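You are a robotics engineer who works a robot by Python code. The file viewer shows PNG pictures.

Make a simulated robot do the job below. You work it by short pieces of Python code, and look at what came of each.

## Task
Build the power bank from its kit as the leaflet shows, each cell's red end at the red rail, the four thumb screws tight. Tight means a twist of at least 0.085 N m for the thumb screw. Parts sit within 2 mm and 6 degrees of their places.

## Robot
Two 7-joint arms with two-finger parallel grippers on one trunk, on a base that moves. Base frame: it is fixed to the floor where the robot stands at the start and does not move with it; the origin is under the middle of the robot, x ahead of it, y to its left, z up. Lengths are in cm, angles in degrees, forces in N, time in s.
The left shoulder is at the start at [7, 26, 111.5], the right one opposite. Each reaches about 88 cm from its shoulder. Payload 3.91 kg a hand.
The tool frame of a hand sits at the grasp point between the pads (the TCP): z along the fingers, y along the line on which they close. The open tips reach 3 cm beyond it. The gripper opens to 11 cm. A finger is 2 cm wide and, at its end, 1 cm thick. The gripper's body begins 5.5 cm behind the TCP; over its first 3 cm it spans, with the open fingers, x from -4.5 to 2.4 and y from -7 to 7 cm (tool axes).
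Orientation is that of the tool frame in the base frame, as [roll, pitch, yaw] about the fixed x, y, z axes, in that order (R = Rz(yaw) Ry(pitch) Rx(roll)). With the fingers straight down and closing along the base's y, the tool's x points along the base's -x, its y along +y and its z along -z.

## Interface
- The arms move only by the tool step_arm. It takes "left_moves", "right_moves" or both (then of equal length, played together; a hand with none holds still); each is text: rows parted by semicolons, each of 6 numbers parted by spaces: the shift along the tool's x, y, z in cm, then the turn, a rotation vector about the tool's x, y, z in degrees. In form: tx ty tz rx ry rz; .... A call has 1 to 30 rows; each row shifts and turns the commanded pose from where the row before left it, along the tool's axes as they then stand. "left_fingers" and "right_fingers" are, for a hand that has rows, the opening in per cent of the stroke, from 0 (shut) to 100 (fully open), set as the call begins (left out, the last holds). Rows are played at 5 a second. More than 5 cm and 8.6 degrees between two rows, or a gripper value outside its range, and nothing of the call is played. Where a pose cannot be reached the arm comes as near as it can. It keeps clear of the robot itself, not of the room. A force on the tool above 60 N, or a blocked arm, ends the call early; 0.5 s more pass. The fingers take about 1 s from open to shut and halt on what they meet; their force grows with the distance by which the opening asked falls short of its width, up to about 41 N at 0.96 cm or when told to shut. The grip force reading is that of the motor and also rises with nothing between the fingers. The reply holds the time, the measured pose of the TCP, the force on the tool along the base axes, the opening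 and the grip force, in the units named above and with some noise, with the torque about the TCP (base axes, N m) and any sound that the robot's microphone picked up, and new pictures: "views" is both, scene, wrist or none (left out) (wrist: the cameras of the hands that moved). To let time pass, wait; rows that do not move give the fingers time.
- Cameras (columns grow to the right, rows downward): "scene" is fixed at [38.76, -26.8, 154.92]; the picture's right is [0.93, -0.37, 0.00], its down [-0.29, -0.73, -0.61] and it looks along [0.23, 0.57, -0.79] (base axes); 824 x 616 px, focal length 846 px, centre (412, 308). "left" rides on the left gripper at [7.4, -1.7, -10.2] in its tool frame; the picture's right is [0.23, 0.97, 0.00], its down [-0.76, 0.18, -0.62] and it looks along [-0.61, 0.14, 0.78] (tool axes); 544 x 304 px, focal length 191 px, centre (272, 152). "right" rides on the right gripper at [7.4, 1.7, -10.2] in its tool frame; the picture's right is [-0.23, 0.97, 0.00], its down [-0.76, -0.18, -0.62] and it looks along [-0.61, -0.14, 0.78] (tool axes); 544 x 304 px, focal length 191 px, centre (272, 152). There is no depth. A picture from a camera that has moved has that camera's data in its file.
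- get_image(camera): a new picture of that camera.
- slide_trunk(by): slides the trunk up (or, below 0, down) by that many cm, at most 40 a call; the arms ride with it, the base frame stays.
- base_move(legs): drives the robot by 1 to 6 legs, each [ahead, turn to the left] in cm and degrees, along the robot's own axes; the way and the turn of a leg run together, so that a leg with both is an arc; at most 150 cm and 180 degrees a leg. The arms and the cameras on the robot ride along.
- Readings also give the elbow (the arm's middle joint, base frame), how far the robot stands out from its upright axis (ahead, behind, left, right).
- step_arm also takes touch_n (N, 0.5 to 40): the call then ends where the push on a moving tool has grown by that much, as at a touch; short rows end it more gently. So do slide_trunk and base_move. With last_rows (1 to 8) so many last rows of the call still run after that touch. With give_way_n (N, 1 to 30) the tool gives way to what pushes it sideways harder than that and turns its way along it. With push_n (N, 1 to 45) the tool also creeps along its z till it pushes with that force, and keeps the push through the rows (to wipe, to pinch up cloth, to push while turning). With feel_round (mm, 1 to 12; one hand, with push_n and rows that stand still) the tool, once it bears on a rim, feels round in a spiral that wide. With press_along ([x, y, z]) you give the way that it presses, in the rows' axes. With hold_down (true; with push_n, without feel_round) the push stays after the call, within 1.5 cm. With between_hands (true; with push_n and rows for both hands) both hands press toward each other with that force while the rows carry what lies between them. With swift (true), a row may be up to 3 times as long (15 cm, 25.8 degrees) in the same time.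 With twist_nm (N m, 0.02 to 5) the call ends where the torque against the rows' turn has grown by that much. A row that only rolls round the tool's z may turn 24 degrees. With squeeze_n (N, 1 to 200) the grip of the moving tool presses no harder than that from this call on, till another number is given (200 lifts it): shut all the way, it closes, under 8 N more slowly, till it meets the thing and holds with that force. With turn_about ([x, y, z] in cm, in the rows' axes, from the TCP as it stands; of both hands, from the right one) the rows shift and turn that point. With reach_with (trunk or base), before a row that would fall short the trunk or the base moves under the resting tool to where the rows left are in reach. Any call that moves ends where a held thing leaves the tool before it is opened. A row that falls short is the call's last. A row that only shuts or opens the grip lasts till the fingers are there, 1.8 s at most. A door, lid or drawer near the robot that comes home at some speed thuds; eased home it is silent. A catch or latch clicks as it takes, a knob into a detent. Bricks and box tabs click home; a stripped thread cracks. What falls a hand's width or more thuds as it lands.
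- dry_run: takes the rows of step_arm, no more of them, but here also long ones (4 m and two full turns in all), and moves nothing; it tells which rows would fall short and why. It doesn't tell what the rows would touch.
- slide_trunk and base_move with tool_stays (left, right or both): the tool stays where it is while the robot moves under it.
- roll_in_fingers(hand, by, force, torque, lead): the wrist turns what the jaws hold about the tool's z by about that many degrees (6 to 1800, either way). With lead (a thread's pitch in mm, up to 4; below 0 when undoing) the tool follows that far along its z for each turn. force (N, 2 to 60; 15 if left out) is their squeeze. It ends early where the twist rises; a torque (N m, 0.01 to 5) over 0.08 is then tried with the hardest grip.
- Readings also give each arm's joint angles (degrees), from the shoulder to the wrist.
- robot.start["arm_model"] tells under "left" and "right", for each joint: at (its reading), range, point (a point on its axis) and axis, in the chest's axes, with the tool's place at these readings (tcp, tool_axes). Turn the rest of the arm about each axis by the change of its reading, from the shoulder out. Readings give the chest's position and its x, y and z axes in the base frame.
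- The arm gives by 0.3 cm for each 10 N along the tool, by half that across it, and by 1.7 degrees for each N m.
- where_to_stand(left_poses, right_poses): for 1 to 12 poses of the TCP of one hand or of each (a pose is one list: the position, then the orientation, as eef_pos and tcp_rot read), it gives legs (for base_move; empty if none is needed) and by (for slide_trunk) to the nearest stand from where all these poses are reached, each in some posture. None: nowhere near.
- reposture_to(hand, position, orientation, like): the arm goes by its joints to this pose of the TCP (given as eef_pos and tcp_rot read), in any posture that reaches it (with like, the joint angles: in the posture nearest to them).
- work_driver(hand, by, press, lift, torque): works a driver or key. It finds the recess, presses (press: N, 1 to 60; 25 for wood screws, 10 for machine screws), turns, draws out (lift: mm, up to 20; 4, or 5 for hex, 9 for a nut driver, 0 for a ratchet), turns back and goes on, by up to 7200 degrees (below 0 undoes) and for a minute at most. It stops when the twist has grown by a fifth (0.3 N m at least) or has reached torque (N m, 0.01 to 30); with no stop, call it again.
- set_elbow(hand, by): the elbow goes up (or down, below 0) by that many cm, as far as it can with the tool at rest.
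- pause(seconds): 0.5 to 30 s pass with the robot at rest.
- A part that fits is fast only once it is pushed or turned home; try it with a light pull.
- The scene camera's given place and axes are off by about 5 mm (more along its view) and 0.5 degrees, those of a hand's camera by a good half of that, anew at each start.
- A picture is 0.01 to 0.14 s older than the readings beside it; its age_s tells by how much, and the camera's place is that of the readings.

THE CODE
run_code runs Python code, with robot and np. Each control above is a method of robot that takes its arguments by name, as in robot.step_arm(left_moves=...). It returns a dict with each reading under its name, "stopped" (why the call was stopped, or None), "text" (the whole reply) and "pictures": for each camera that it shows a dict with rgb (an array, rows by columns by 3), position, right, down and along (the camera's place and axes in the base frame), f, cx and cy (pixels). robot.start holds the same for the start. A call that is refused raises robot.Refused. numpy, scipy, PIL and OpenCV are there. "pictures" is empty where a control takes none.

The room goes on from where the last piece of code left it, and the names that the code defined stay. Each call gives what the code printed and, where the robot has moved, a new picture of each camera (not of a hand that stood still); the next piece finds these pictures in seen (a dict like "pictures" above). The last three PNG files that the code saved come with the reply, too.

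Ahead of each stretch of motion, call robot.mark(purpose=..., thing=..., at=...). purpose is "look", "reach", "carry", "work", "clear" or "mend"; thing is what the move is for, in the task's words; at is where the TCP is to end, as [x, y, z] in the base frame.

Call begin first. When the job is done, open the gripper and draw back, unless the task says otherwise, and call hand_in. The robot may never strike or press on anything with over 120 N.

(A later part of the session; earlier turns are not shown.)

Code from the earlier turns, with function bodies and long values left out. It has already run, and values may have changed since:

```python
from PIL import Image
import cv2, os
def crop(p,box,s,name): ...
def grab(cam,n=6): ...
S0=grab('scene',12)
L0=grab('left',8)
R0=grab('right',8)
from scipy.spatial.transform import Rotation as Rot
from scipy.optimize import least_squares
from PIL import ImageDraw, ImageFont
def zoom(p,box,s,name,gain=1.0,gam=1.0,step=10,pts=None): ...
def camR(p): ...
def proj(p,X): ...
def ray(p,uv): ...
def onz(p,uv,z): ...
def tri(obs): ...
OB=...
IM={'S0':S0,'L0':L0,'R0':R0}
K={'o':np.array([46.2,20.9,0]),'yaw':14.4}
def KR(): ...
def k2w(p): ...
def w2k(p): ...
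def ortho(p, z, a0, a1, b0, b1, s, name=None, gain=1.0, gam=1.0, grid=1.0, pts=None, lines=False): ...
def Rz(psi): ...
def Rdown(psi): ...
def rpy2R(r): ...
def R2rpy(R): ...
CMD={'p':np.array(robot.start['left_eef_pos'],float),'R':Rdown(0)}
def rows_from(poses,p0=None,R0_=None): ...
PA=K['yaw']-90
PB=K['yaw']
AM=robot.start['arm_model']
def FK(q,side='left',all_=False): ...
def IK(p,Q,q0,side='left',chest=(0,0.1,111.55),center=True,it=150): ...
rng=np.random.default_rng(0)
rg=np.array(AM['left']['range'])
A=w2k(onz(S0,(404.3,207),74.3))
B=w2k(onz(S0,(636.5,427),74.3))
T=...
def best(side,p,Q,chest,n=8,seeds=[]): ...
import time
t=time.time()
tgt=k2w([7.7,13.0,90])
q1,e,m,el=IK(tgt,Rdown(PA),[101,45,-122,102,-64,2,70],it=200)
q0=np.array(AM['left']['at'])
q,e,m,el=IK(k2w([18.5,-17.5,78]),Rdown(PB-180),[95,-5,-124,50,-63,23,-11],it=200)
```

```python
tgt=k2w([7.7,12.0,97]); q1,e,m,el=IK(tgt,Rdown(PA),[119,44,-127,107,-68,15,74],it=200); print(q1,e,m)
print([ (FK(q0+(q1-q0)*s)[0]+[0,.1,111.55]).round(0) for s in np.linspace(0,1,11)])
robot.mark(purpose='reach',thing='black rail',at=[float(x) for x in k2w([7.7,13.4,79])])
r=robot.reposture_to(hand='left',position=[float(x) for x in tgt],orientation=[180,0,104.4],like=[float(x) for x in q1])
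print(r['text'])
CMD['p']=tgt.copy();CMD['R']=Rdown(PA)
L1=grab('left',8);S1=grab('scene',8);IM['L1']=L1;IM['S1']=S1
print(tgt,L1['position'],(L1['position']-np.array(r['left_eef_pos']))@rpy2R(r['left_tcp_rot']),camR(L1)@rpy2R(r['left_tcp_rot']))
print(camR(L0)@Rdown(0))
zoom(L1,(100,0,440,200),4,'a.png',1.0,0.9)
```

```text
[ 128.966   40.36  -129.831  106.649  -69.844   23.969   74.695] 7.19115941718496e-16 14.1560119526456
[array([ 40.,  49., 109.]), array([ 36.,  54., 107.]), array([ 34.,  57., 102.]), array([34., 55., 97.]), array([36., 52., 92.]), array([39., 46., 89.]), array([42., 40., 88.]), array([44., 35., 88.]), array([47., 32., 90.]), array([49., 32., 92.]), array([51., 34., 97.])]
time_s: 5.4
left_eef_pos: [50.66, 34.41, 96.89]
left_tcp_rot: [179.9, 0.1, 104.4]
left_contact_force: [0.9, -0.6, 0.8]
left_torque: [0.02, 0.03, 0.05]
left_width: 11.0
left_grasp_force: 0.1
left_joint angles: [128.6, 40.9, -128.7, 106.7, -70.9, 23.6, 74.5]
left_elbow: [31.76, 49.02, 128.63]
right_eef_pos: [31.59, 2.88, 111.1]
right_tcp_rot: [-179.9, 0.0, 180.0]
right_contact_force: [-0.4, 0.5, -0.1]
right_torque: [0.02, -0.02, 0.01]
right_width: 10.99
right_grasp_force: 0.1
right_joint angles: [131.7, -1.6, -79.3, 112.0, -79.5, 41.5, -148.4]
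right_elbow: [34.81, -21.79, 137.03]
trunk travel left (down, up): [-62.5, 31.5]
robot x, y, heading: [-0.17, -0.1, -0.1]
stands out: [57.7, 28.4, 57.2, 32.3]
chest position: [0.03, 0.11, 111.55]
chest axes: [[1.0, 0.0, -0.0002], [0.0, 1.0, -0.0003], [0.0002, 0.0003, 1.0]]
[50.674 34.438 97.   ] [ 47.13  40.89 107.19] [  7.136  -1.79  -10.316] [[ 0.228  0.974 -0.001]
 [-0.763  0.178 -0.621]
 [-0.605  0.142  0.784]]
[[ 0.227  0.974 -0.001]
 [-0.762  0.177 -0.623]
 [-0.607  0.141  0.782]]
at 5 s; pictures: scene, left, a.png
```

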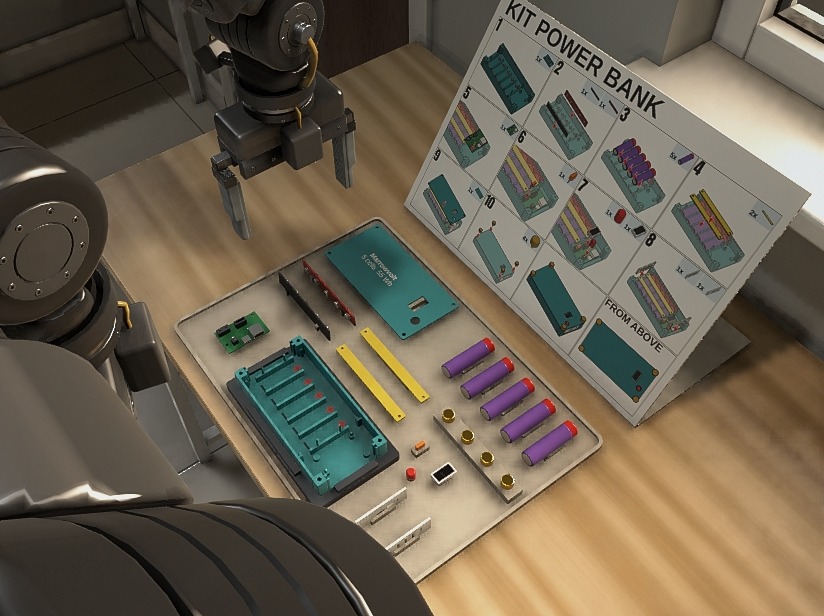

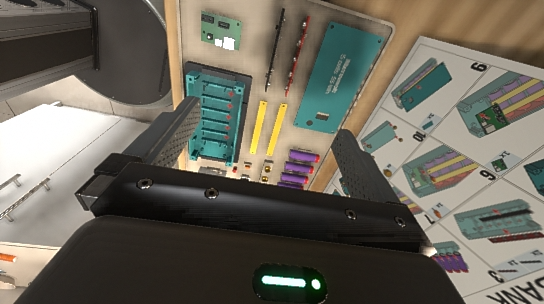

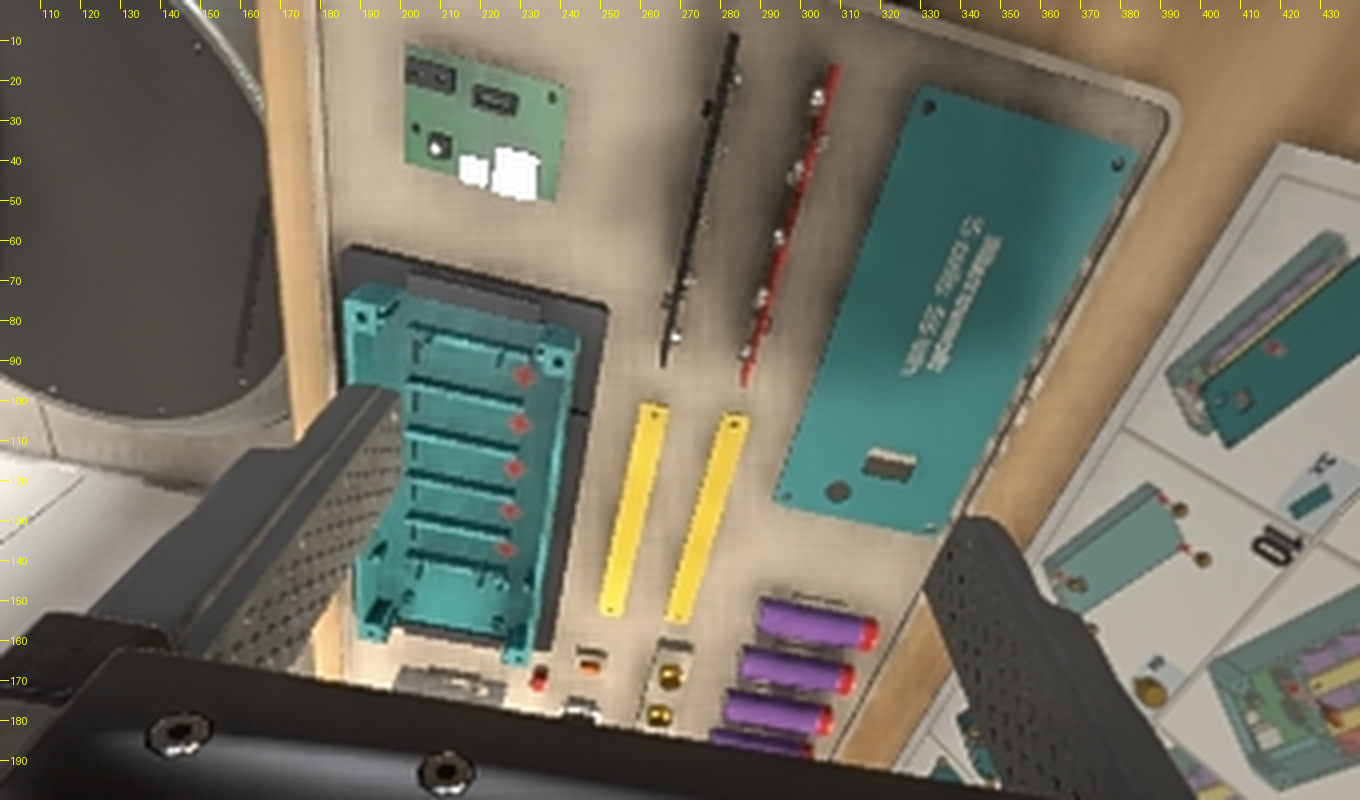

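```python
print(seen['left']['position'],seen['left']['along'],L1['along'])
for i in range(4):
    r=robot.pause(seconds=0.5); g=robot.get_image(camera='left')['pictures']['left']
    print(r['time_s'],r['left_eef_pos'],r['left_tcp_rot'],r['left_contact_force'],r['left_joint angles'],g['position'],g['along']*100,r['right_eef_pos'],r['chest position'])
```

```text
[ 47.13  40.89 107.19] [ 0.29  -0.551 -0.782] [ 0.29  -0.551 -0.782]
5.9 [50.68, 34.39, 96.87] [179.9, 0.1, 104.4] [-0.3, 0.0, 0.3] [128.5, 40.9, -128.7, 106.7, -70.9, 23.6, 74.5] [ 47.15  40.87 107.18] [ 28.98 -55.16 -78.22] [31.58, 2.87, 111.11] [0.03, 0.1, 111.55]
6.4 [50.68, 34.38, 96.87] [179.9, 0.1, 104.4] [-0.7, 0.0, 0.5] [128.5, 40.9, -128.7, 106.7, -70.9, 23.6, 74.5] [ 47.15  40.87 107.17] [ 28.97 -55.16 -78.22] [31.58, 2.87, 111.11] [0.03, 0.1, 111.55]
6.9 [50.68, 34.38, 96.87] [179.9, 0.1, 104.4] [-0.3, 0.6, -1.0] [128.5, 40.9, -128.7, 106.7, -70.9, 23.6, 74.5] [ 47.15  40.87 107.18] [ 28.98 -55.17 -78.22] [31.58, 2.87, 111.11] [0.03, 0.1, 111.55]
7.4 [50.68, 34.38, 96.87] [179.9, 0.1, 104.4] [0.6, 0.2, 0.2] [128.5, 40.9, -128.7, 106.7, -70.9, 23.6, 74.5] [ 47.15  40.87 107.18] [ 28.98 -55.17 -78.22] [31.58, 2.86, 111.11] [0.03, 0.1, 111.55]
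at 7 s; pictures: scene
```

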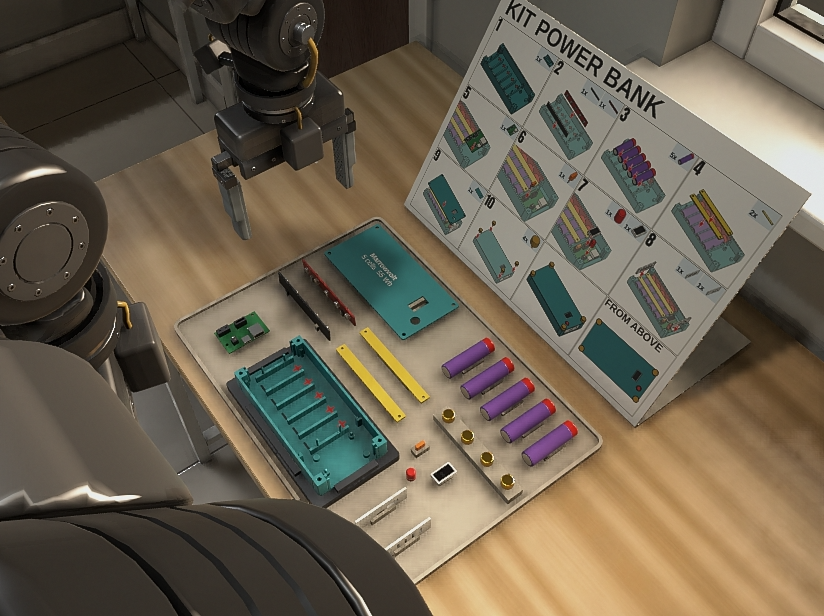

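```python
from scipy import ndimage as ndi
def shot(name,r,n=8,scene=False):
    p=grab('left',n); p['tcp']=np.array(r['left_eef_pos'],float); p['rot']=np.array(r['left_tcp_rot'],float); p['w']=r['left_width']; p['cmd']=CMD['p'].copy(); p['cam']='left'; IM[name]=p
    if scene:
        s=grab('scene',n); s['cam']='scene'; IM['S'+name]=s
    return p
L1=shot('L1',r)
L0.update(tcp=np.array(robot.start['left_eef_pos']),rot=np.array(robot.start['left_tcp_rot']),cam='left',w=11.0); S0['cam']='scene';S1['cam']='scene';R0['cam']='right'
CAL={'left':np.zeros(6),'scene':np.zeros(6),'right':np.zeros(6)}; DP={}
def cal(p,c=None,dp=None):
    c=CAL[p['cam']] if c is None else c
    Rm=camR(p); u,_,vt=np.linalg.svd(Rm); Rm=u@vt
    pos=p['position']+c[:3]@Rm; Rn=cv2.Rodrigues(np.radians(c[3:6]))[0]@Rm
    if dp is not None: 
        pos=pos+dp[:3]; Rn=Rn@cv2.Rodrigues(np.radians(dp[3:6]))[0].T
    q=dict(p); q.update(position=pos,right=Rn[0],down=Rn[1],along=Rn[2]); return q
def C(name): return cal(IM[name],None,DP.get(name))
def patch(p,X,r,s=40):
    n=int(2*r*s); g=(np.arange(n)+.5)/s-r
    bb,aa=np.meshgrid(-g,-g)
    W=np.array(X)+np.stack([aa,bb,0*aa],-1).reshape(-1,3)@KR().T
    uv=proj(p,W).reshape(n,n,2)-.5
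    return cv2.remap(p['rgbf'],uv[...,0].astype(np.float32),uv[...,1].astype(np.float32),cv2.INTER_CUBIC),aa,bb
def locate(p,X,kind,r=0.35,search=0.45):
    X=np.array(X,float)
    def score(im):
        if kind=='red': return im[...,0]-im[...,1]
        if kind=='dark': return -im[...,1]
        if kind=='bright': return im[...,2]+im[...,0]
    if search>0:
        im,aa,bb=patch(p,X,search+2*r); sc=score(im)
        d=ndi.gaussian_filter(sc,r*40*0.4)-ndi.gaussian_filter(sc,r*40*0.9); d[np.hypot(aa,bb)>search]=-1e9
        i=np.unravel_index(d.argmax(),d.shape); X=X+np.array([aa[i],bb[i],0])@KR().T
    for it in range(4):
        im,aa,bb=patch(p,X,r*1.3); sc=score(im); rr=np.hypot(aa,bb); m=rr<r
        bg=np.median(sc[(rr>r*.85)&(rr<r*1.15)]); pk=sc[m].max()
        w=np.clip(sc-(bg+.35*(pk-bg)),0,None)*m
        X=X+np.array([(w*aa).sum(),(w*bb).sum(),0])@KR().T/w.sum()
    im,aa,bb=patch(p,X,0.8)
    return proj(p,X)[0],X,im
PT={};KIND={}
for k,o in OB.items(): PT[k]=tri([(IM[c],uv) for c,uv in o.items()])[0]
for k in('FL','NL','NR','FR'):KIND[k]=('dark',.3)
for i in range(1,6):KIND['p%d'%i]=('red',.75)
PT['s2R']=PT['s2L']+PT['s1R']-PT['s1L']
for k in('s1L','s1R','s2L','s2R','lidNL','bN'):KIND[k]=('dark',.3)
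KIND['stem']=('bright',.3)
PT['lidFL']=PT['lidNL']+PT['FL']-PT['NL'];PT['lidNR']=PT['lidNL']+PT['NR']-PT['NL'];PT['lidBtn']=k2w([16.9,3.6,75.7])
KIND.update(lidFL=('dark',.35),lidNR=('dark',.35),lidBtn=('dark',.8))
def find(name,keys,search=.45,out='a.png',store=True):
    p=C(name); tiles=[]; res={}
    for k in keys:
        uv=proj(p,PT[k])[0]
        if not(3<uv[0]<p['cx']*2-3 and 3<uv[1]<p['cy']*2-3): continue
        uv,X,im=locate(p,PT[k],*KIND[k],search=search); res[k]=uv
        I=Image.fromarray(np.clip(im,0,255).astype(np.uint8)).resize((128,128),Image.BICUBIC); d=ImageDraw.Draw(I)
        d.line([(60,64),(68,64)],fill=(255,0,255));d.line([(64,60),(64,68)],fill=(255,0,255));d.text((2,2),name+' '+k,fill=(255,255,255)); d.text((2,116),'%.2f %.2f'%tuple(((X-PT[k])@KR())[:2]),fill=(255,255,255)); tiles.append(np.array(I))
        if store: OB.setdefault(k,{})[name]=uv
    return tiles
def sheet(tiles,name,n=10):
    t=list(tiles)
    while len(t)%n: t.append(np.zeros_like(t[0]))
    Image.fromarray(np.vstack([np.hstack(t[i:i+n]) for i in range(0,len(t),n)])).save(name)
ks=['FL','NL','NR','FR','p1','p2','p3','p4','p5','s1L','s1R','s2L','s2R','lidNL','lidFL','lidNR','lidBtn','bN','stem']
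t=find('S0',ks)+find('L0',[k for k in ks if k not in('lidNR','lidBtn')],.6)+find('L1',ks,.6)
sheet(t,'a.png')
```

```text
at 7 s; pictures: a.png
```

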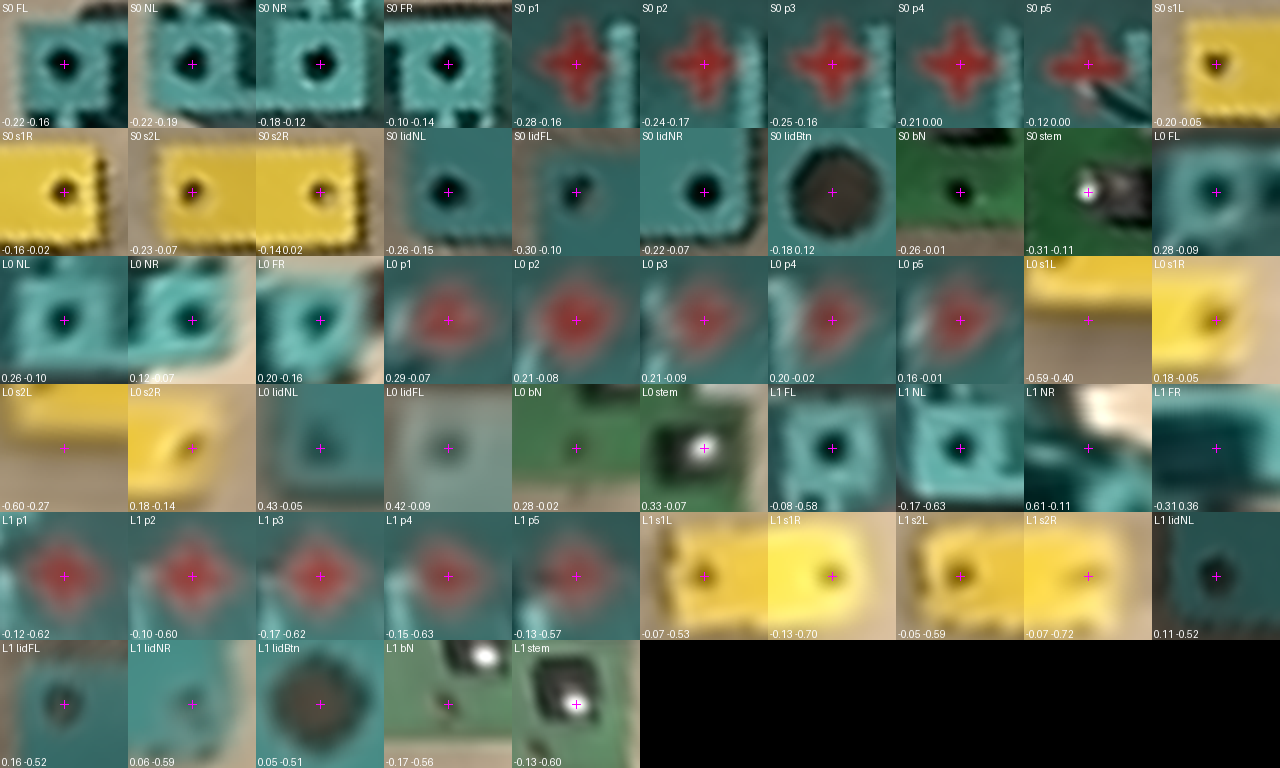

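```python
OB['s1L']['L0']=(171.5,83.5);OB['s2L']['L0']=(178.3,98.6);del OB['NR']['L1'],OB['FR']['L1'],OB['p5']['S0']
for k in OB: OB[k].pop('R0',None)
OB.pop('bF')
MOUNT=np.array([7.4,-1.7,-10.2]); RM0=np.array([[.2267,.974,0],[-.7619,.1771,-.623],[-.6067,.1412,.7822]])
def fromtcp(p):
    R=rpy2R(p['rot']); q=dict(p); M=RM0@R.T
    q.update(position=p['tcp']+R@MOUNT,right=M[0],down=M[1],along=M[2]); return q
LEVEL=[['FL','NL','NR','FR'],['p1','p2','p3','p4','p5'],['s1L','s1R','s2L','s2R']]
EXTRA=[]
def BA(src='given',sp=0.03,sr=0.05,store=True,verbose=True,sig=0.2):
    keys=[k for k in OB if len(OB[k])>=2]; names=sorted({n for k in keys for n in OB[k] if IM[n]['cam']=='left'})
    base={n:(fromtcp(IM[n]) if src=='tcp' and IM[n]['cam']=='left' else IM[n]) for k in keys for n in OB[k]}
    byim={n:[(i,OB[k][n]) for i,k in enumerate(keys) if n in OB[k]] for n in base}
    byim={n:(np.array([a for a,b in v]),np.array([b for a,b in v],float)) for n,v in byim.items()}
    def unpack(x): return x[:6],x[6:12],x[12:12+6*len(names)].reshape(-1,6),x[12+6*len(names):].reshape(-1,3)
    def res(x,detail=False):
        cl,cs,dp,X=unpack(x); out=[];det={}
        for n,(idx,uv) in byim.items():
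            p=cal(base[n],cl,dp[names.index(n)]) if n in names else cal(base[n],cs)
            e=proj(p,X[idx])-uv; out.append((e/np.sqrt(sig**2)/np.sqrt(np.sqrt(1+(e/(3*sig))**2))).ravel()); det[n]=e
        if detail: return det
        out+=[cl/[.2,.2,.2,.25,.25,.25],cs/[.4,.4,.7,.4,.4,.4],(dp/[sp,sp,sp,sr,sr,sr]).ravel()]
        for g in LEVEL:
            z=np.array([X[keys.index(k),2] for k in g if k in keys]); 
            if len(z):out.append((z-z.mean())/.01)
        for f in EXTRA: out.append(np.atleast_1d(f(cl,cs,dict(zip(keys,X)))))
        return np.concatenate(out)
    x0=np.r_[CAL['left'],CAL['scene'],np.concatenate([DP.get(n,np.zeros(6)) for n in names]),np.concatenate([PT[k] for k in keys])]
    s=least_squares(res,x0,method='lm',max_nfev=30*len(x0)); cl,cs,dp,X=unpack(s.x)
    sd=np.sqrt(np.diag(np.linalg.inv(s.jac.T@s.jac)))
    if verbose:
        print(src,'cost %.1f'%s.cost,'left',cl,'+-',sd[:6],'\n scene',cs)
        det=res(s.x,True)
        for n,e in det.items():
            bad=[(keys[i],e[j].round(1)) for j,i in enumerate(byim[n][0]) if np.abs(e[j]).max()>3*sig]
            print('  ',n,'rms %.2f'%np.sqrt((e**2).mean()),dp[names.index(n)] if n in names else '',bad)
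    if store:
        CAL['left'],CAL['scene']=cl.copy(),cs.copy()
        for n,d in zip(names,dp): DP[n]=d.copy()
        for k,x in zip(keys,X): PT[k]=x.copy()
    return dict(zip(keys,X))
a=BA('tcp',store=False);b=BA('given')
for k in a: print(k,w2k(a[k]),w2k(b[k]))
```

```text
tcp cost 19.8 left [-0.048 -0.237 -0.215 -0.199 -0.078  0.164] +- [0.114 0.143 0.161 0.123 0.155 0.157] 
 scene [-0.159  0.224 -0.224 -0.188 -0.132 -0.505]
   S0 rms 0.10  []
   L0 rms 0.13 [-0.    -0.006 -0.002  0.004 -0.003  0.019] []
   L1 rms 0.11 [ 0.002  0.007  0.002  0.008  0.009 -0.012] []
given cost 21.2 left [-0.061 -0.261 -0.262 -0.171  0.002  0.189] +- [0.114 0.142 0.161 0.124 0.155 0.157] 
 scene [-0.221  0.176  0.238 -0.217 -0.073 -0.506]
   S0 rms 0.10  []
   L0 rms 0.14 [-0.001 -0.007  0.005 -0.005 -0.002  0.04 ] []
   L1 rms 0.11 [ 0.002  0.007 -0.004  0.007  0.004 -0.034] []
FL [ 3.54   7.913 78.13 ] [ 3.423  7.835 78.501]
NL [-3.798  7.941 78.129] [-3.851  7.86  78.501]
NR [-3.845 -7.87  78.131] [-3.892 -7.817 78.502]
FR [ 3.509 -7.899 78.129] [ 3.396 -7.844 78.5  ]
p1 [ 2.06   6.172 75.998] [ 1.954  6.109 76.389]
p2 [ 2.048  3.927 75.997] [ 1.944  3.883 76.388]
p3 [ 2.042  1.682 75.998] [ 1.939  1.657 76.389]
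p4 [ 2.046 -0.573 76.   ] [ 1.944 -0.578 76.391]
p5 [ 2.024 -2.831 75.998] [ 1.923 -2.816 76.389]
s1L [ 7.706  5.6   75.719] [ 7.552  5.545 76.111]
s1R [ 7.658 -5.606 75.72 ] [ 7.508 -5.566 76.112]
s2L [11.235  5.945 75.718] [11.049  5.889 76.109]
lidNL [14.663 18.807 75.609] [14.439 18.642 76.013]
bN [-2.574 14.087 75.552] [-2.644 13.954 75.958]
stem [-1.731 13.828 76.599] [-1.808 13.698 76.994]
s2R [11.207 -5.237 75.724] [11.026 -5.198 76.115]
lidFL [21.993 18.769 75.673] [21.704 18.608 76.074]
lidNR [14.603  2.961 75.651] [14.391  2.936 76.036]
lidBtn [16.838  3.781 75.698] [16.606  3.751 76.082]
at 7 s; pictures: none, as the robot has not moved
```

```python
b=BA('tcp',verbose=False)
SRC={'s':'tcp'}
def C(name):
    p=IM[name]
    if p['cam']=='left' and SRC['s']=='tcp': p=fromtcp(p)
    return cal(p,None,DP.get(name))
def tool2w(name,P):
    p=IM[name]; return np.array(P,float)@rpy2R(p['rot']).T+p['tcp']
tips=[[x,y,3] for x in(-1,1) for y in(-6.5,-5.5,5.5,6.5)]
W=tool2w('L1',tips)
i1=zoom(L1,(160,85,215,140),12,None,1.5,.7,pts=proj(C('L1'),W));i2=zoom(L1,(320,115,375,170),12,None,1.5,.7,pts=proj(C('L1'),W))
i3=zoom(L0,(160,85,215,140),12,None,1.5,.7,pts=proj(C('L1'),W));i4=zoom(L0,(320,115,375,170),12,None,1.5,.7,pts=proj(C('L1'),W))
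Image.fromarray(np.vstack([np.hstack([i1,i2]),np.hstack([i3,i4])])).save('a.png')
zoom(S1,(200,110,370,250),8,'b.png',1.4,.7,pts=proj(C('S1'),W))
print(proj(C('L1'),W),proj(C('S1'),W))
```

```text
[[188.351 121.371]
 [201.454 123.942]
 [330.887 149.335]
 [341.463 151.41 ]
 [187.386  97.462]
 [201.638 100.5  ]
 [341.162 130.24 ]
 [352.463 132.648]] [[243.988 238.238]
 [252.84  233.741]
 [345.324 186.759]
 [353.311 182.701]
 [233.927 226.441]
 [242.719 222.048]
 [334.624 176.126]
 [342.566 172.158]]
at 7 s; pictures: a.png, b.png
```

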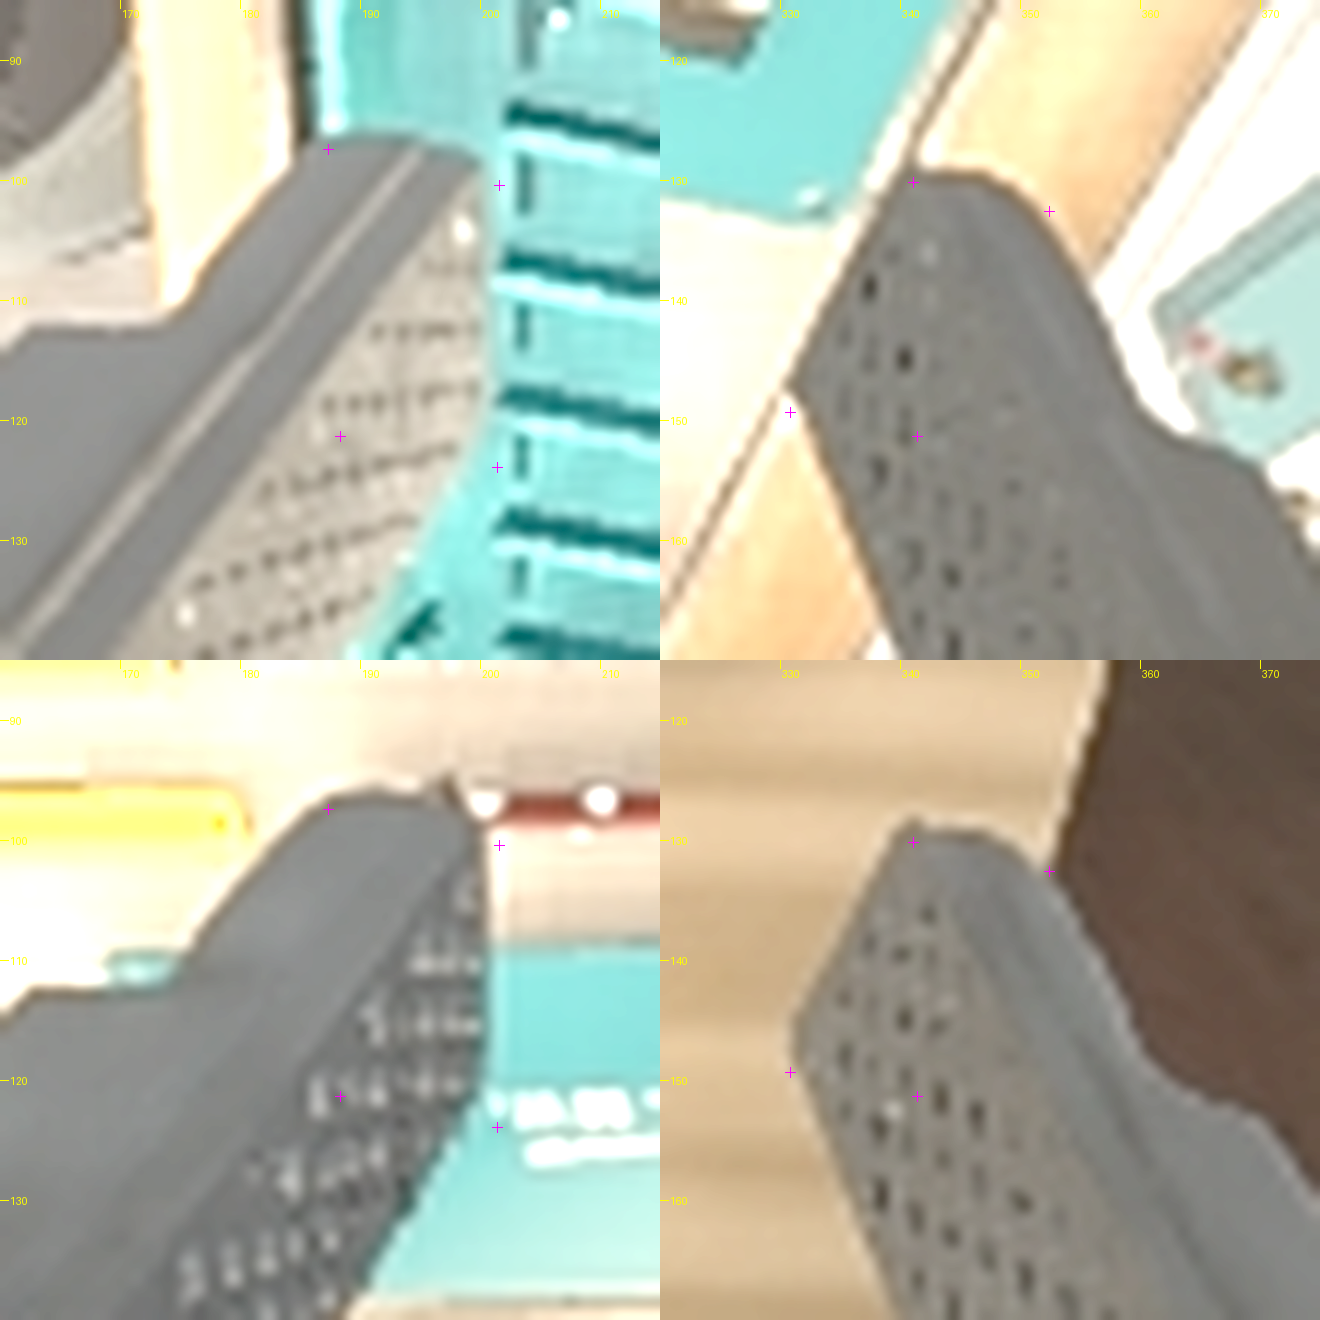

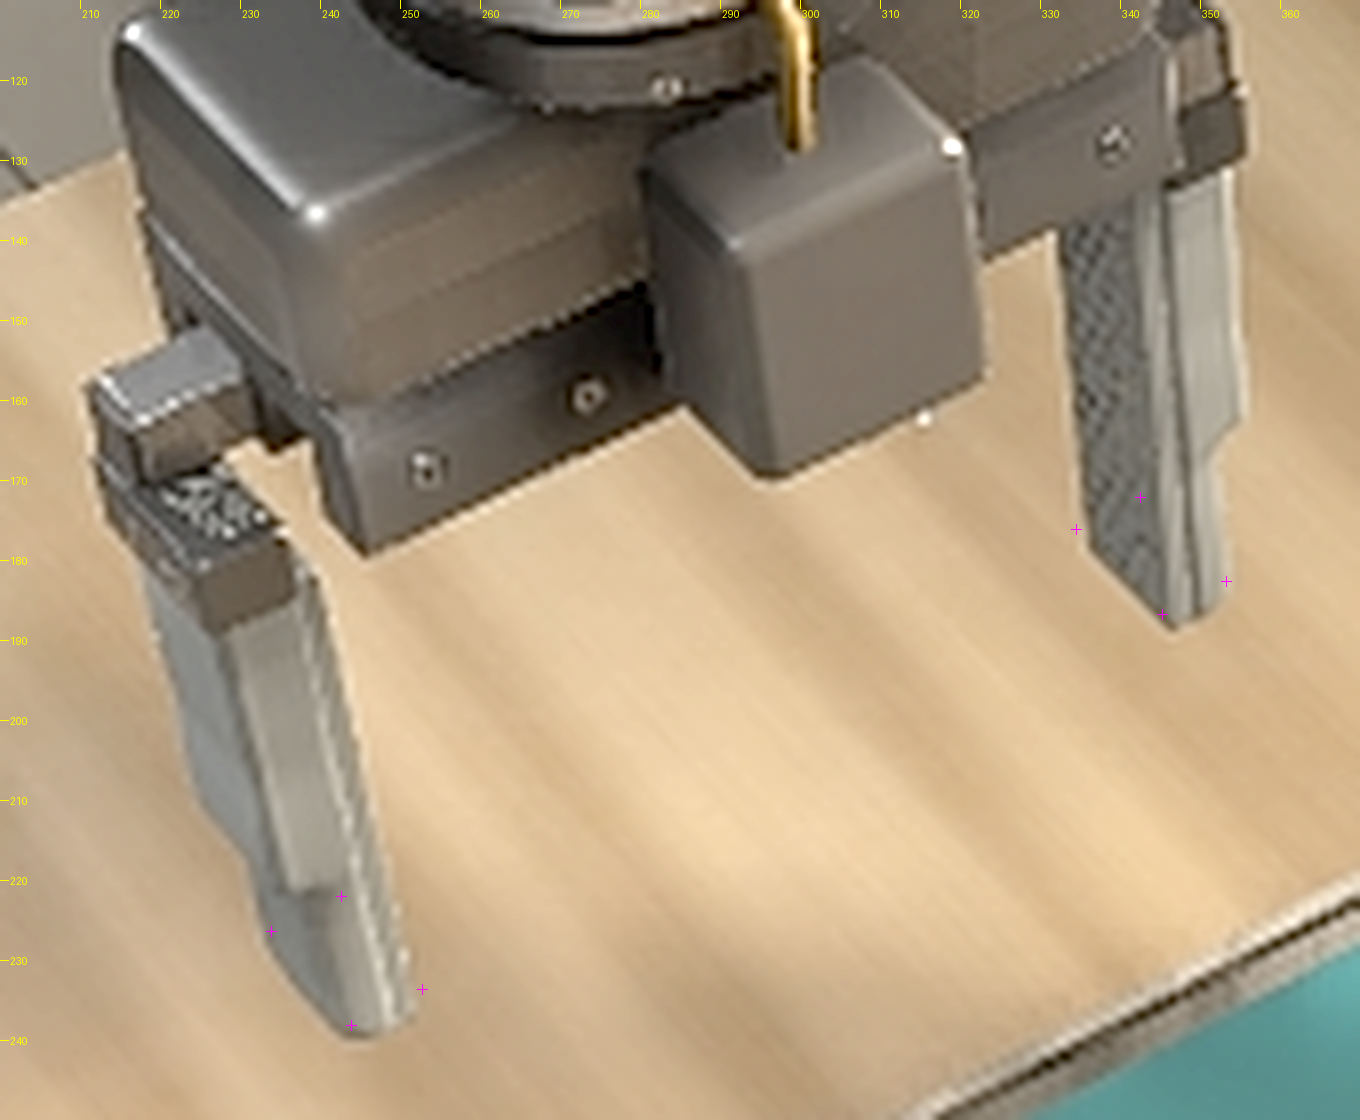

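```python
FO=[((1,-5.5),(199.8,97.8)),((-1,-5.5),(200.3,121.5)),((1,5.5),(340.0,128.8)),((-1,5.5),(330.6,147))]
FS=[((-1,5.5),(346.3,188.8)),((1,5.5),(335.8,178)),((-1,-5.5),(252,235.8))]
FL_={'position':MOUNT,'right':RM0[0],'down':RM0[1],'along':RM0[2],'f':191.2,'cx':272.,'cy':152.,'cam':'left'}
def fing(cl,cs,X):
    p=cal(FL_,cl); s=cal(S1,cs)
    e=[(proj(p,[[a*.98,b,3.0] for (a,b),_ in FO])-[u for _,u in FO]).ravel()/.7]
    e.append((proj(s,tool2w('L1',[[a*.98,b,3.0] for (a,b),_ in FS]))-[u for _,u in FS]).ravel()/1.0)
    return np.concatenate(e)
EXTRA[:]=[fing]
b=BA('given',store=False);print(b['FL']);a=BA('tcp');print(a['FL'],fing(CAL['left'],CAL['scene'],None))
def updK():
    H=np.array([PT[k] for k in('FL','NL','NR','FR')]); c=H.mean(0)
    vb=(H[0]+H[1]-H[2]-H[3])/2; va=(H[0]+H[3]-H[1]-H[2])/2
    K['o']=np.array([c[0],c[1],0]); K['yaw']=(4.6*np.degrees(np.arctan2(-vb[0],vb[1]))+np.degrees(np.arctan2(va[1],va[0])))/5.6; K['top']=c[2]
    print('K',K,np.linalg.norm(va),np.linalg.norm(vb))
updK()
for k in a: print(k,w2k(PT[k]))
def boxe(a0,a1,b0,b1,z0,z1):
    V=[[a,b,z] for a in(a0,a1) for b in(b0,b1) for z in(z0,z1)]
    return [(V[i],V[j]) for i in range(8) for j in range(i) if bin(i^j).count('1')==1]
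def circ(a,b,z,r,n=20):
    V=[[a+r*np.cos(t),b+r*np.sin(t),z] for t in np.linspace(0,2*np.pi,n+1)]; return list(zip(V[:-1],V[1:]))
def view(name,ctr,rad,edges=[],size=640,gain=1.2,gam=.8,col=(255,0,255,200),world=False):
    p=C(name); c=np.array(ctr,float) if world else k2w(ctr); uv=proj(p,c)[0]; dist=(c-p['position'])@p['along']; h=rad*p['f']/dist; s=size/(2*h)
    M=np.array([[s,0,(-(uv[0]-h)+.5)*s-.5],[0,s,(-(uv[1]-h)+.5)*s-.5]])
    im=cv2.warpAffine(p['rgbf'],M,(size,size),flags=cv2.INTER_LANCZOS4)
    I=Image.fromarray(np.clip((np.clip(im,0,255)/255.)**gam*255*gain,0,255).astype(np.uint8)); d=ImageDraw.Draw(I,'RGBA')
    for e in edges:
        q=(proj(p,np.array(e,float) if world else k2w(e))-(uv-h))*s; d.line([tuple(q[0]),tuple(q[1])],fill=col)
    st=5 if h<30 else 10
    for x in range(int((uv[0]-h)//st+1)*st,int(uv[0]+h),st):
        X=(x-uv[0]+h)*s; d.line([(X,0),(X,7)],fill=(255,255,0)); d.text((X+2,7),str(x),fill=(255,255,0))
    for y in range(int((uv[1]-h)//st+1)*st,int(uv[1]+h),st):
        Y=(y-uv[1]+h)*s; d.line([(0,Y),(7,Y)],fill=(255,255,0)); d.text((9,Y-5),str(y),fill=(255,255,0))
    d.text((size-60,size-14),name,fill=(255,255,255))
    return np.array(I)
def kz(name,uv,z): return w2k(onz(C(name),uv,z))
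def kplane(name,uv,ax,val):
    p=C(name); o=w2k(p['position']); d=ray(p,uv)@KR(); return o+d*(val-o[ax])/d[ax]
def ktri(**o):
    X,e=tri([(C(n),uv) for n,uv in o.items()]); return w2k(X),np.abs(e).max()
print('black L top',ktri(S0=(278.9,271.6),L1=(283.6,8.3)))
print('black R top',ktri(S0=(329,330.0),L1=(265.8,91.5),L0=(181,84.3)))
print('red L top',ktri(S0=(302.8,258.8),L1=(308.8,16.2)))
print('red R top',ktri(S0=(353.8,316.0),L1=(286,96)))
for uv in[(329.8,340.8),(279.3,281.6)]: print(kplane('S0',uv,0,7.75))
t=[view('S0',[3.6,7,77],1.8),view('S0',[3.6,-4.3,77],1.8),view('S0',[-3.6,7,77],1.8),view('S0',[-3.6,-4.3,77],1.8)]
sheet(t,'a.png',2)
t=[view('L1',[3.6,7,77],2.2),view('L1',[3.6,-4.3,77],2.2),view('L1',[-3.6,7,77],2.2),view('L1',[-3.6,-4.3,77],2.2)]
sheet(t,'b.png',2)
```

```text
given cost 29.4 left [ 0.078 -0.054 -0.274 -0.279  0.077  0.257] +- [0.045 0.042 0.058 0.105 0.125 0.116] 
 scene [-0.131  0.015  0.105 -0.185 -0.078 -0.49 ]
   S0 rms 0.10  []
   L0 rms 0.16 [ 0.008 -0.03   0.003 -0.029 -0.018  0.029] []
   L1 rms 0.12 [-0.01   0.041  0.006  0.042  0.013 -0.034] []
[47.667 29.344 78.626]
tcp cost 27.3 left [ 0.037 -0.05  -0.259 -0.294 -0.058  0.246] +- [0.045 0.042 0.058 0.105 0.125 0.116] 
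 scene [-0.161  0.033 -0.161 -0.183 -0.136 -0.43 ]
   S0 rms 0.10  []
   L0 rms 0.15 [ 0.009 -0.025 -0.006 -0.011 -0.016  0.013] []
   L1 rms 0.11 [-0.015  0.036  0.015  0.036  0.024 -0.014] []
[47.717 29.484 78.347] [ 1.555  1.     0.616  0.123 -0.077 -0.355 -0.908  0.518 -0.987 -0.554 -0.967 -0.216  0.701 -0.582]
K {'o': array([46.116, 20.935,  0.   ]), 'yaw': np.float64(14.293291538819913), 'top': np.float64(78.34837836404475)} 7.3335006354959305 15.781315826584597
FL [ 3.662  7.889 78.347]
NL [-3.663  7.892 78.347]
NR [-3.67  -7.889 78.351]
FR [ 3.672 -7.892 78.348]
p1 [ 2.189  6.147 76.212]
p2 [ 2.183  3.907 76.21 ]
p3 [ 2.183  1.667 76.212]
p4 [ 2.193 -0.583 76.214]
p5 [ 2.178 -2.84  76.211]
s1L [ 7.826  5.596 75.932]
s1R [ 7.81  -5.586 75.934]
s2L [11.346  5.951 75.931]
lidNL [14.73  18.791 75.822]
bN [-2.461 14.031 75.761]
stem [-1.617 13.775 76.805]
s2R [11.351 -5.205 75.937]
lidFL [22.04  18.773 75.891]
lidNR [14.717  2.986 75.862]
lidBtn [16.943  3.81  75.911]
black L top (array([ 7.647, 19.158, 76.842]), np.float64(0.5))
black R top (array([ 7.705,  8.1  , 76.792]), np.float64(0.4))
red L top (array([11.051, 19.13 , 76.891]), np.float64(0.6))
red R top (array([11.144,  8.101, 76.761]), np.float64(0.5))
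[ 7.75  8.24 74.53]
[ 7.75  19.708 74.374]
at 7 s; pictures: a.png, b.png
```

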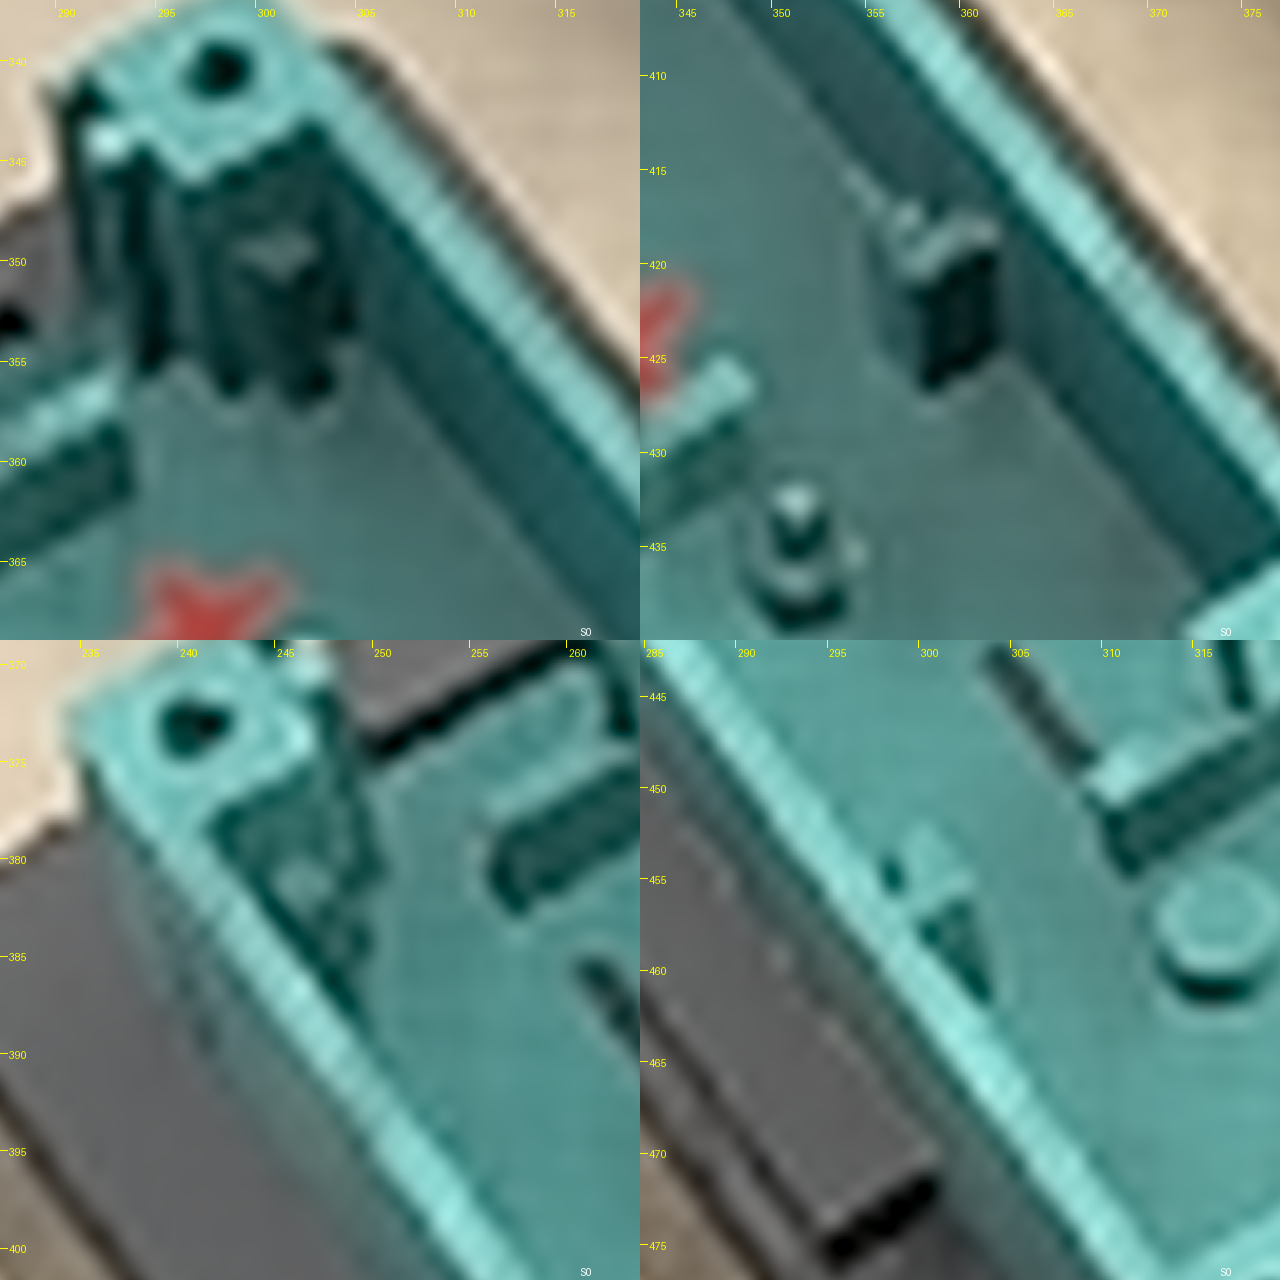

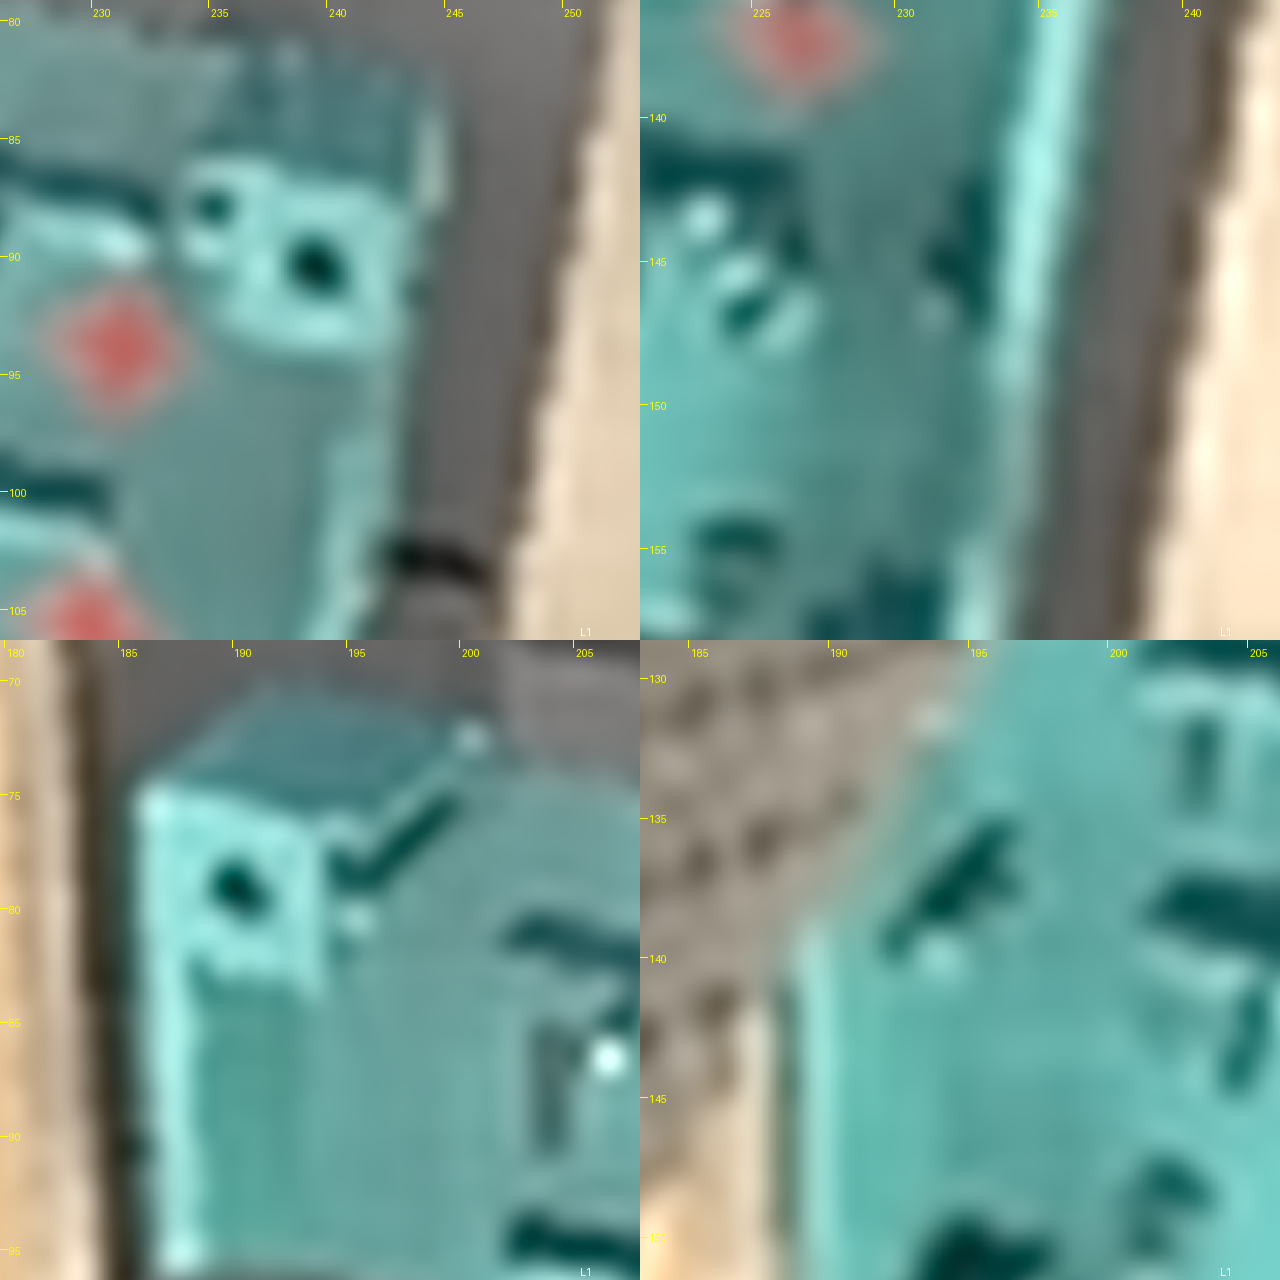

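```python
from scipy.spatial.transform import Slerp
ST={'r':r}; LOG=[]
def now():
    r=ST['r']; return np.array(r['left_eef_pos'],float),rpy2R(r['left_tcp_rot'])
def Rk(psi,lean=0):
    # psi: yaw from the kit's axes; lean: fingers lean toward +a
    return KR()@Rot.from_euler('y',-lean,degrees=True).as_matrix()@Rdown(psi)
RA=lambda: Rk(-90); RB=lambda lean=0: Rk(-180,lean)
def plan(wps,step=3.2,astep=7.0,blend=3.0,p0=None,R0_=None,ease=True):
    p,R=now() if p0 is None else (p0,R0_)
    Ps=[p];Rs=[R]
    for w in wps:
        Ps.append(np.array(w[0],float)); Rs.append(Rs[-1] if len(w)<2 or w[1] is None else w[1])
    n=len(Ps)-1; sl=Slerp(np.arange(n+1),Rot.from_matrix(np.array(Rs))); Ps=np.array(Ps)
    L=np.linalg.norm(np.diff(Ps,axis=0),axis=1)+1e-9
    def lin(u): i=min(int(u),n-1); return Ps[i]+(u-i)*(Ps[i+1]-Ps[i])
    U=np.linspace(0,n,200*n+1); pts=np.array([lin(u) for u in U])
    for i in range(1,n):
        d=min(blend,.5*L[i-1],.5*L[i]); u0=i-d/L[i-1];u1=i+d/L[i]
        for j in np.where((U>u0)&(U<u1))[0]:
            t=.5*(U[j]-u0)/(i-u0) if U[j]<i else .5+.5*(U[j]-i)/(u1-i)
            pts[j]=(1-t)**2*lin(u0)+2*t*(1-t)*Ps[i]+t*t*lin(u1)
    RR=sl(U); da=np.degrees((RR[:-1].inv()*RR[1:]).magnitude())
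    s=np.r_[0,np.cumsum(np.maximum(np.linalg.norm(np.diff(pts,axis=0),axis=1)/step,da/astep)+1e-9)]
    N=int(np.ceil(s[-1]))+(2 if ease and s[-1]>.5 else 0); N=max(N,1)
    w=np.ones(N)
    if ease and N>=3:
        w[0]=.4;w[-1]=.25;w[-2]=.65
        if N>4:w[1]=.8
    ss=np.cumsum(w)/w.sum()*s[-1]; uu=np.clip(np.interp(ss,s,U),0,n)
    return [(np.array([np.interp(u,U,pts[:,k]) for k in range(3)]),sl(u).as_matrix()) for u in uu],p,R
def report(r):
    p,R=np.array(r['left_eef_pos']),rpy2R(r['left_tcp_rot'])
    extra=[l for l in r['text'].split('\n') if not l.startswith(('time_s','left_eef','left_tcp','left_contact','left_torque','left_width','left_grasp','left_joint','left_elbow','right_','trunk tr','robot x','stands out','chest'))]
    print('t',r['time_s'],'kit',w2k(p).round(2),'tipz-top %.2f'%(p[2]+3*R[2,2]-K['top']),'rot',r['left_tcp_rot'],'F',(np.array(r['left_contact_force'])@KR()).round(1),'T',(np.array(r['left_torque'])@KR()).round(2),'w',r['left_width'],'g',r['left_grasp_force'],'|',r['stopped'],extra)
def send(rows,**kw):
    r=robot.step_arm(left_moves=rows,**kw); ST['r']=r; LOG.append(r); report(r); return r
def go(wps,fingers=None,step=3.2,astep=7.0,blend=3.0,hold=0,dry=False,ease=True,**kw):
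    # waypoints: (kit position of the TCP, R or None)
    poses,p,R=plan([(k2w(w[0]),)+tuple(w[1:]) for w in wps],step,astep,blend,ease=ease)
    poses+= [poses[-1]]*hold
    rows=rows_from(poses,p,R)
    d=robot.dry_run(left_moves=rows)
    if dry or 'every row is in reach' not in d['text']:
        print('DRY',len(poses),d['text']); 
        if dry: return
        raise RuntimeError('not in reach')
    if fingers is not None: kw['left_fingers']=float(fingers)/11*100
    CMD['p']=poses[-1][0]
    return send(rows,**kw)
def mark(purpose,thing,at): robot.mark(purpose=purpose,thing=thing,at=[round(float(x),2) for x in k2w(at)])
def cur(): return w2k(now()[0])
mark('reach','black rail',[7.68,13.63,79.4])
r=go([([7.68,13.63,83.0],RA())],fingers=2.2,hold=1)
print(r['left_joint angles'])
L2=shot('L2',r,scene=True)
print((L2['position']-fromtcp(L2)['position']))
zoom(L2,(80,0,460,200),4,'a.png',1.0,0.85)
```

```text
t 9.3 kit [ 7.59 13.77 83.2 ] tipz-top 1.85 rot [-180.0, 0.0, 104.4] F [-0.1  0.1  0.1] T [ 0.01  0.02 -0.02] w 2.27 g 0.1 | None ["left joints allow a turn about the tool's z of: [240.0, -100.0]"]
[108.3, 45.6, -124.8, 105.5, -66.1, 6.7, 71.9]
[-0.023 -0.155  0.04 ]
at 9 s; pictures: scene, left, a.png
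```

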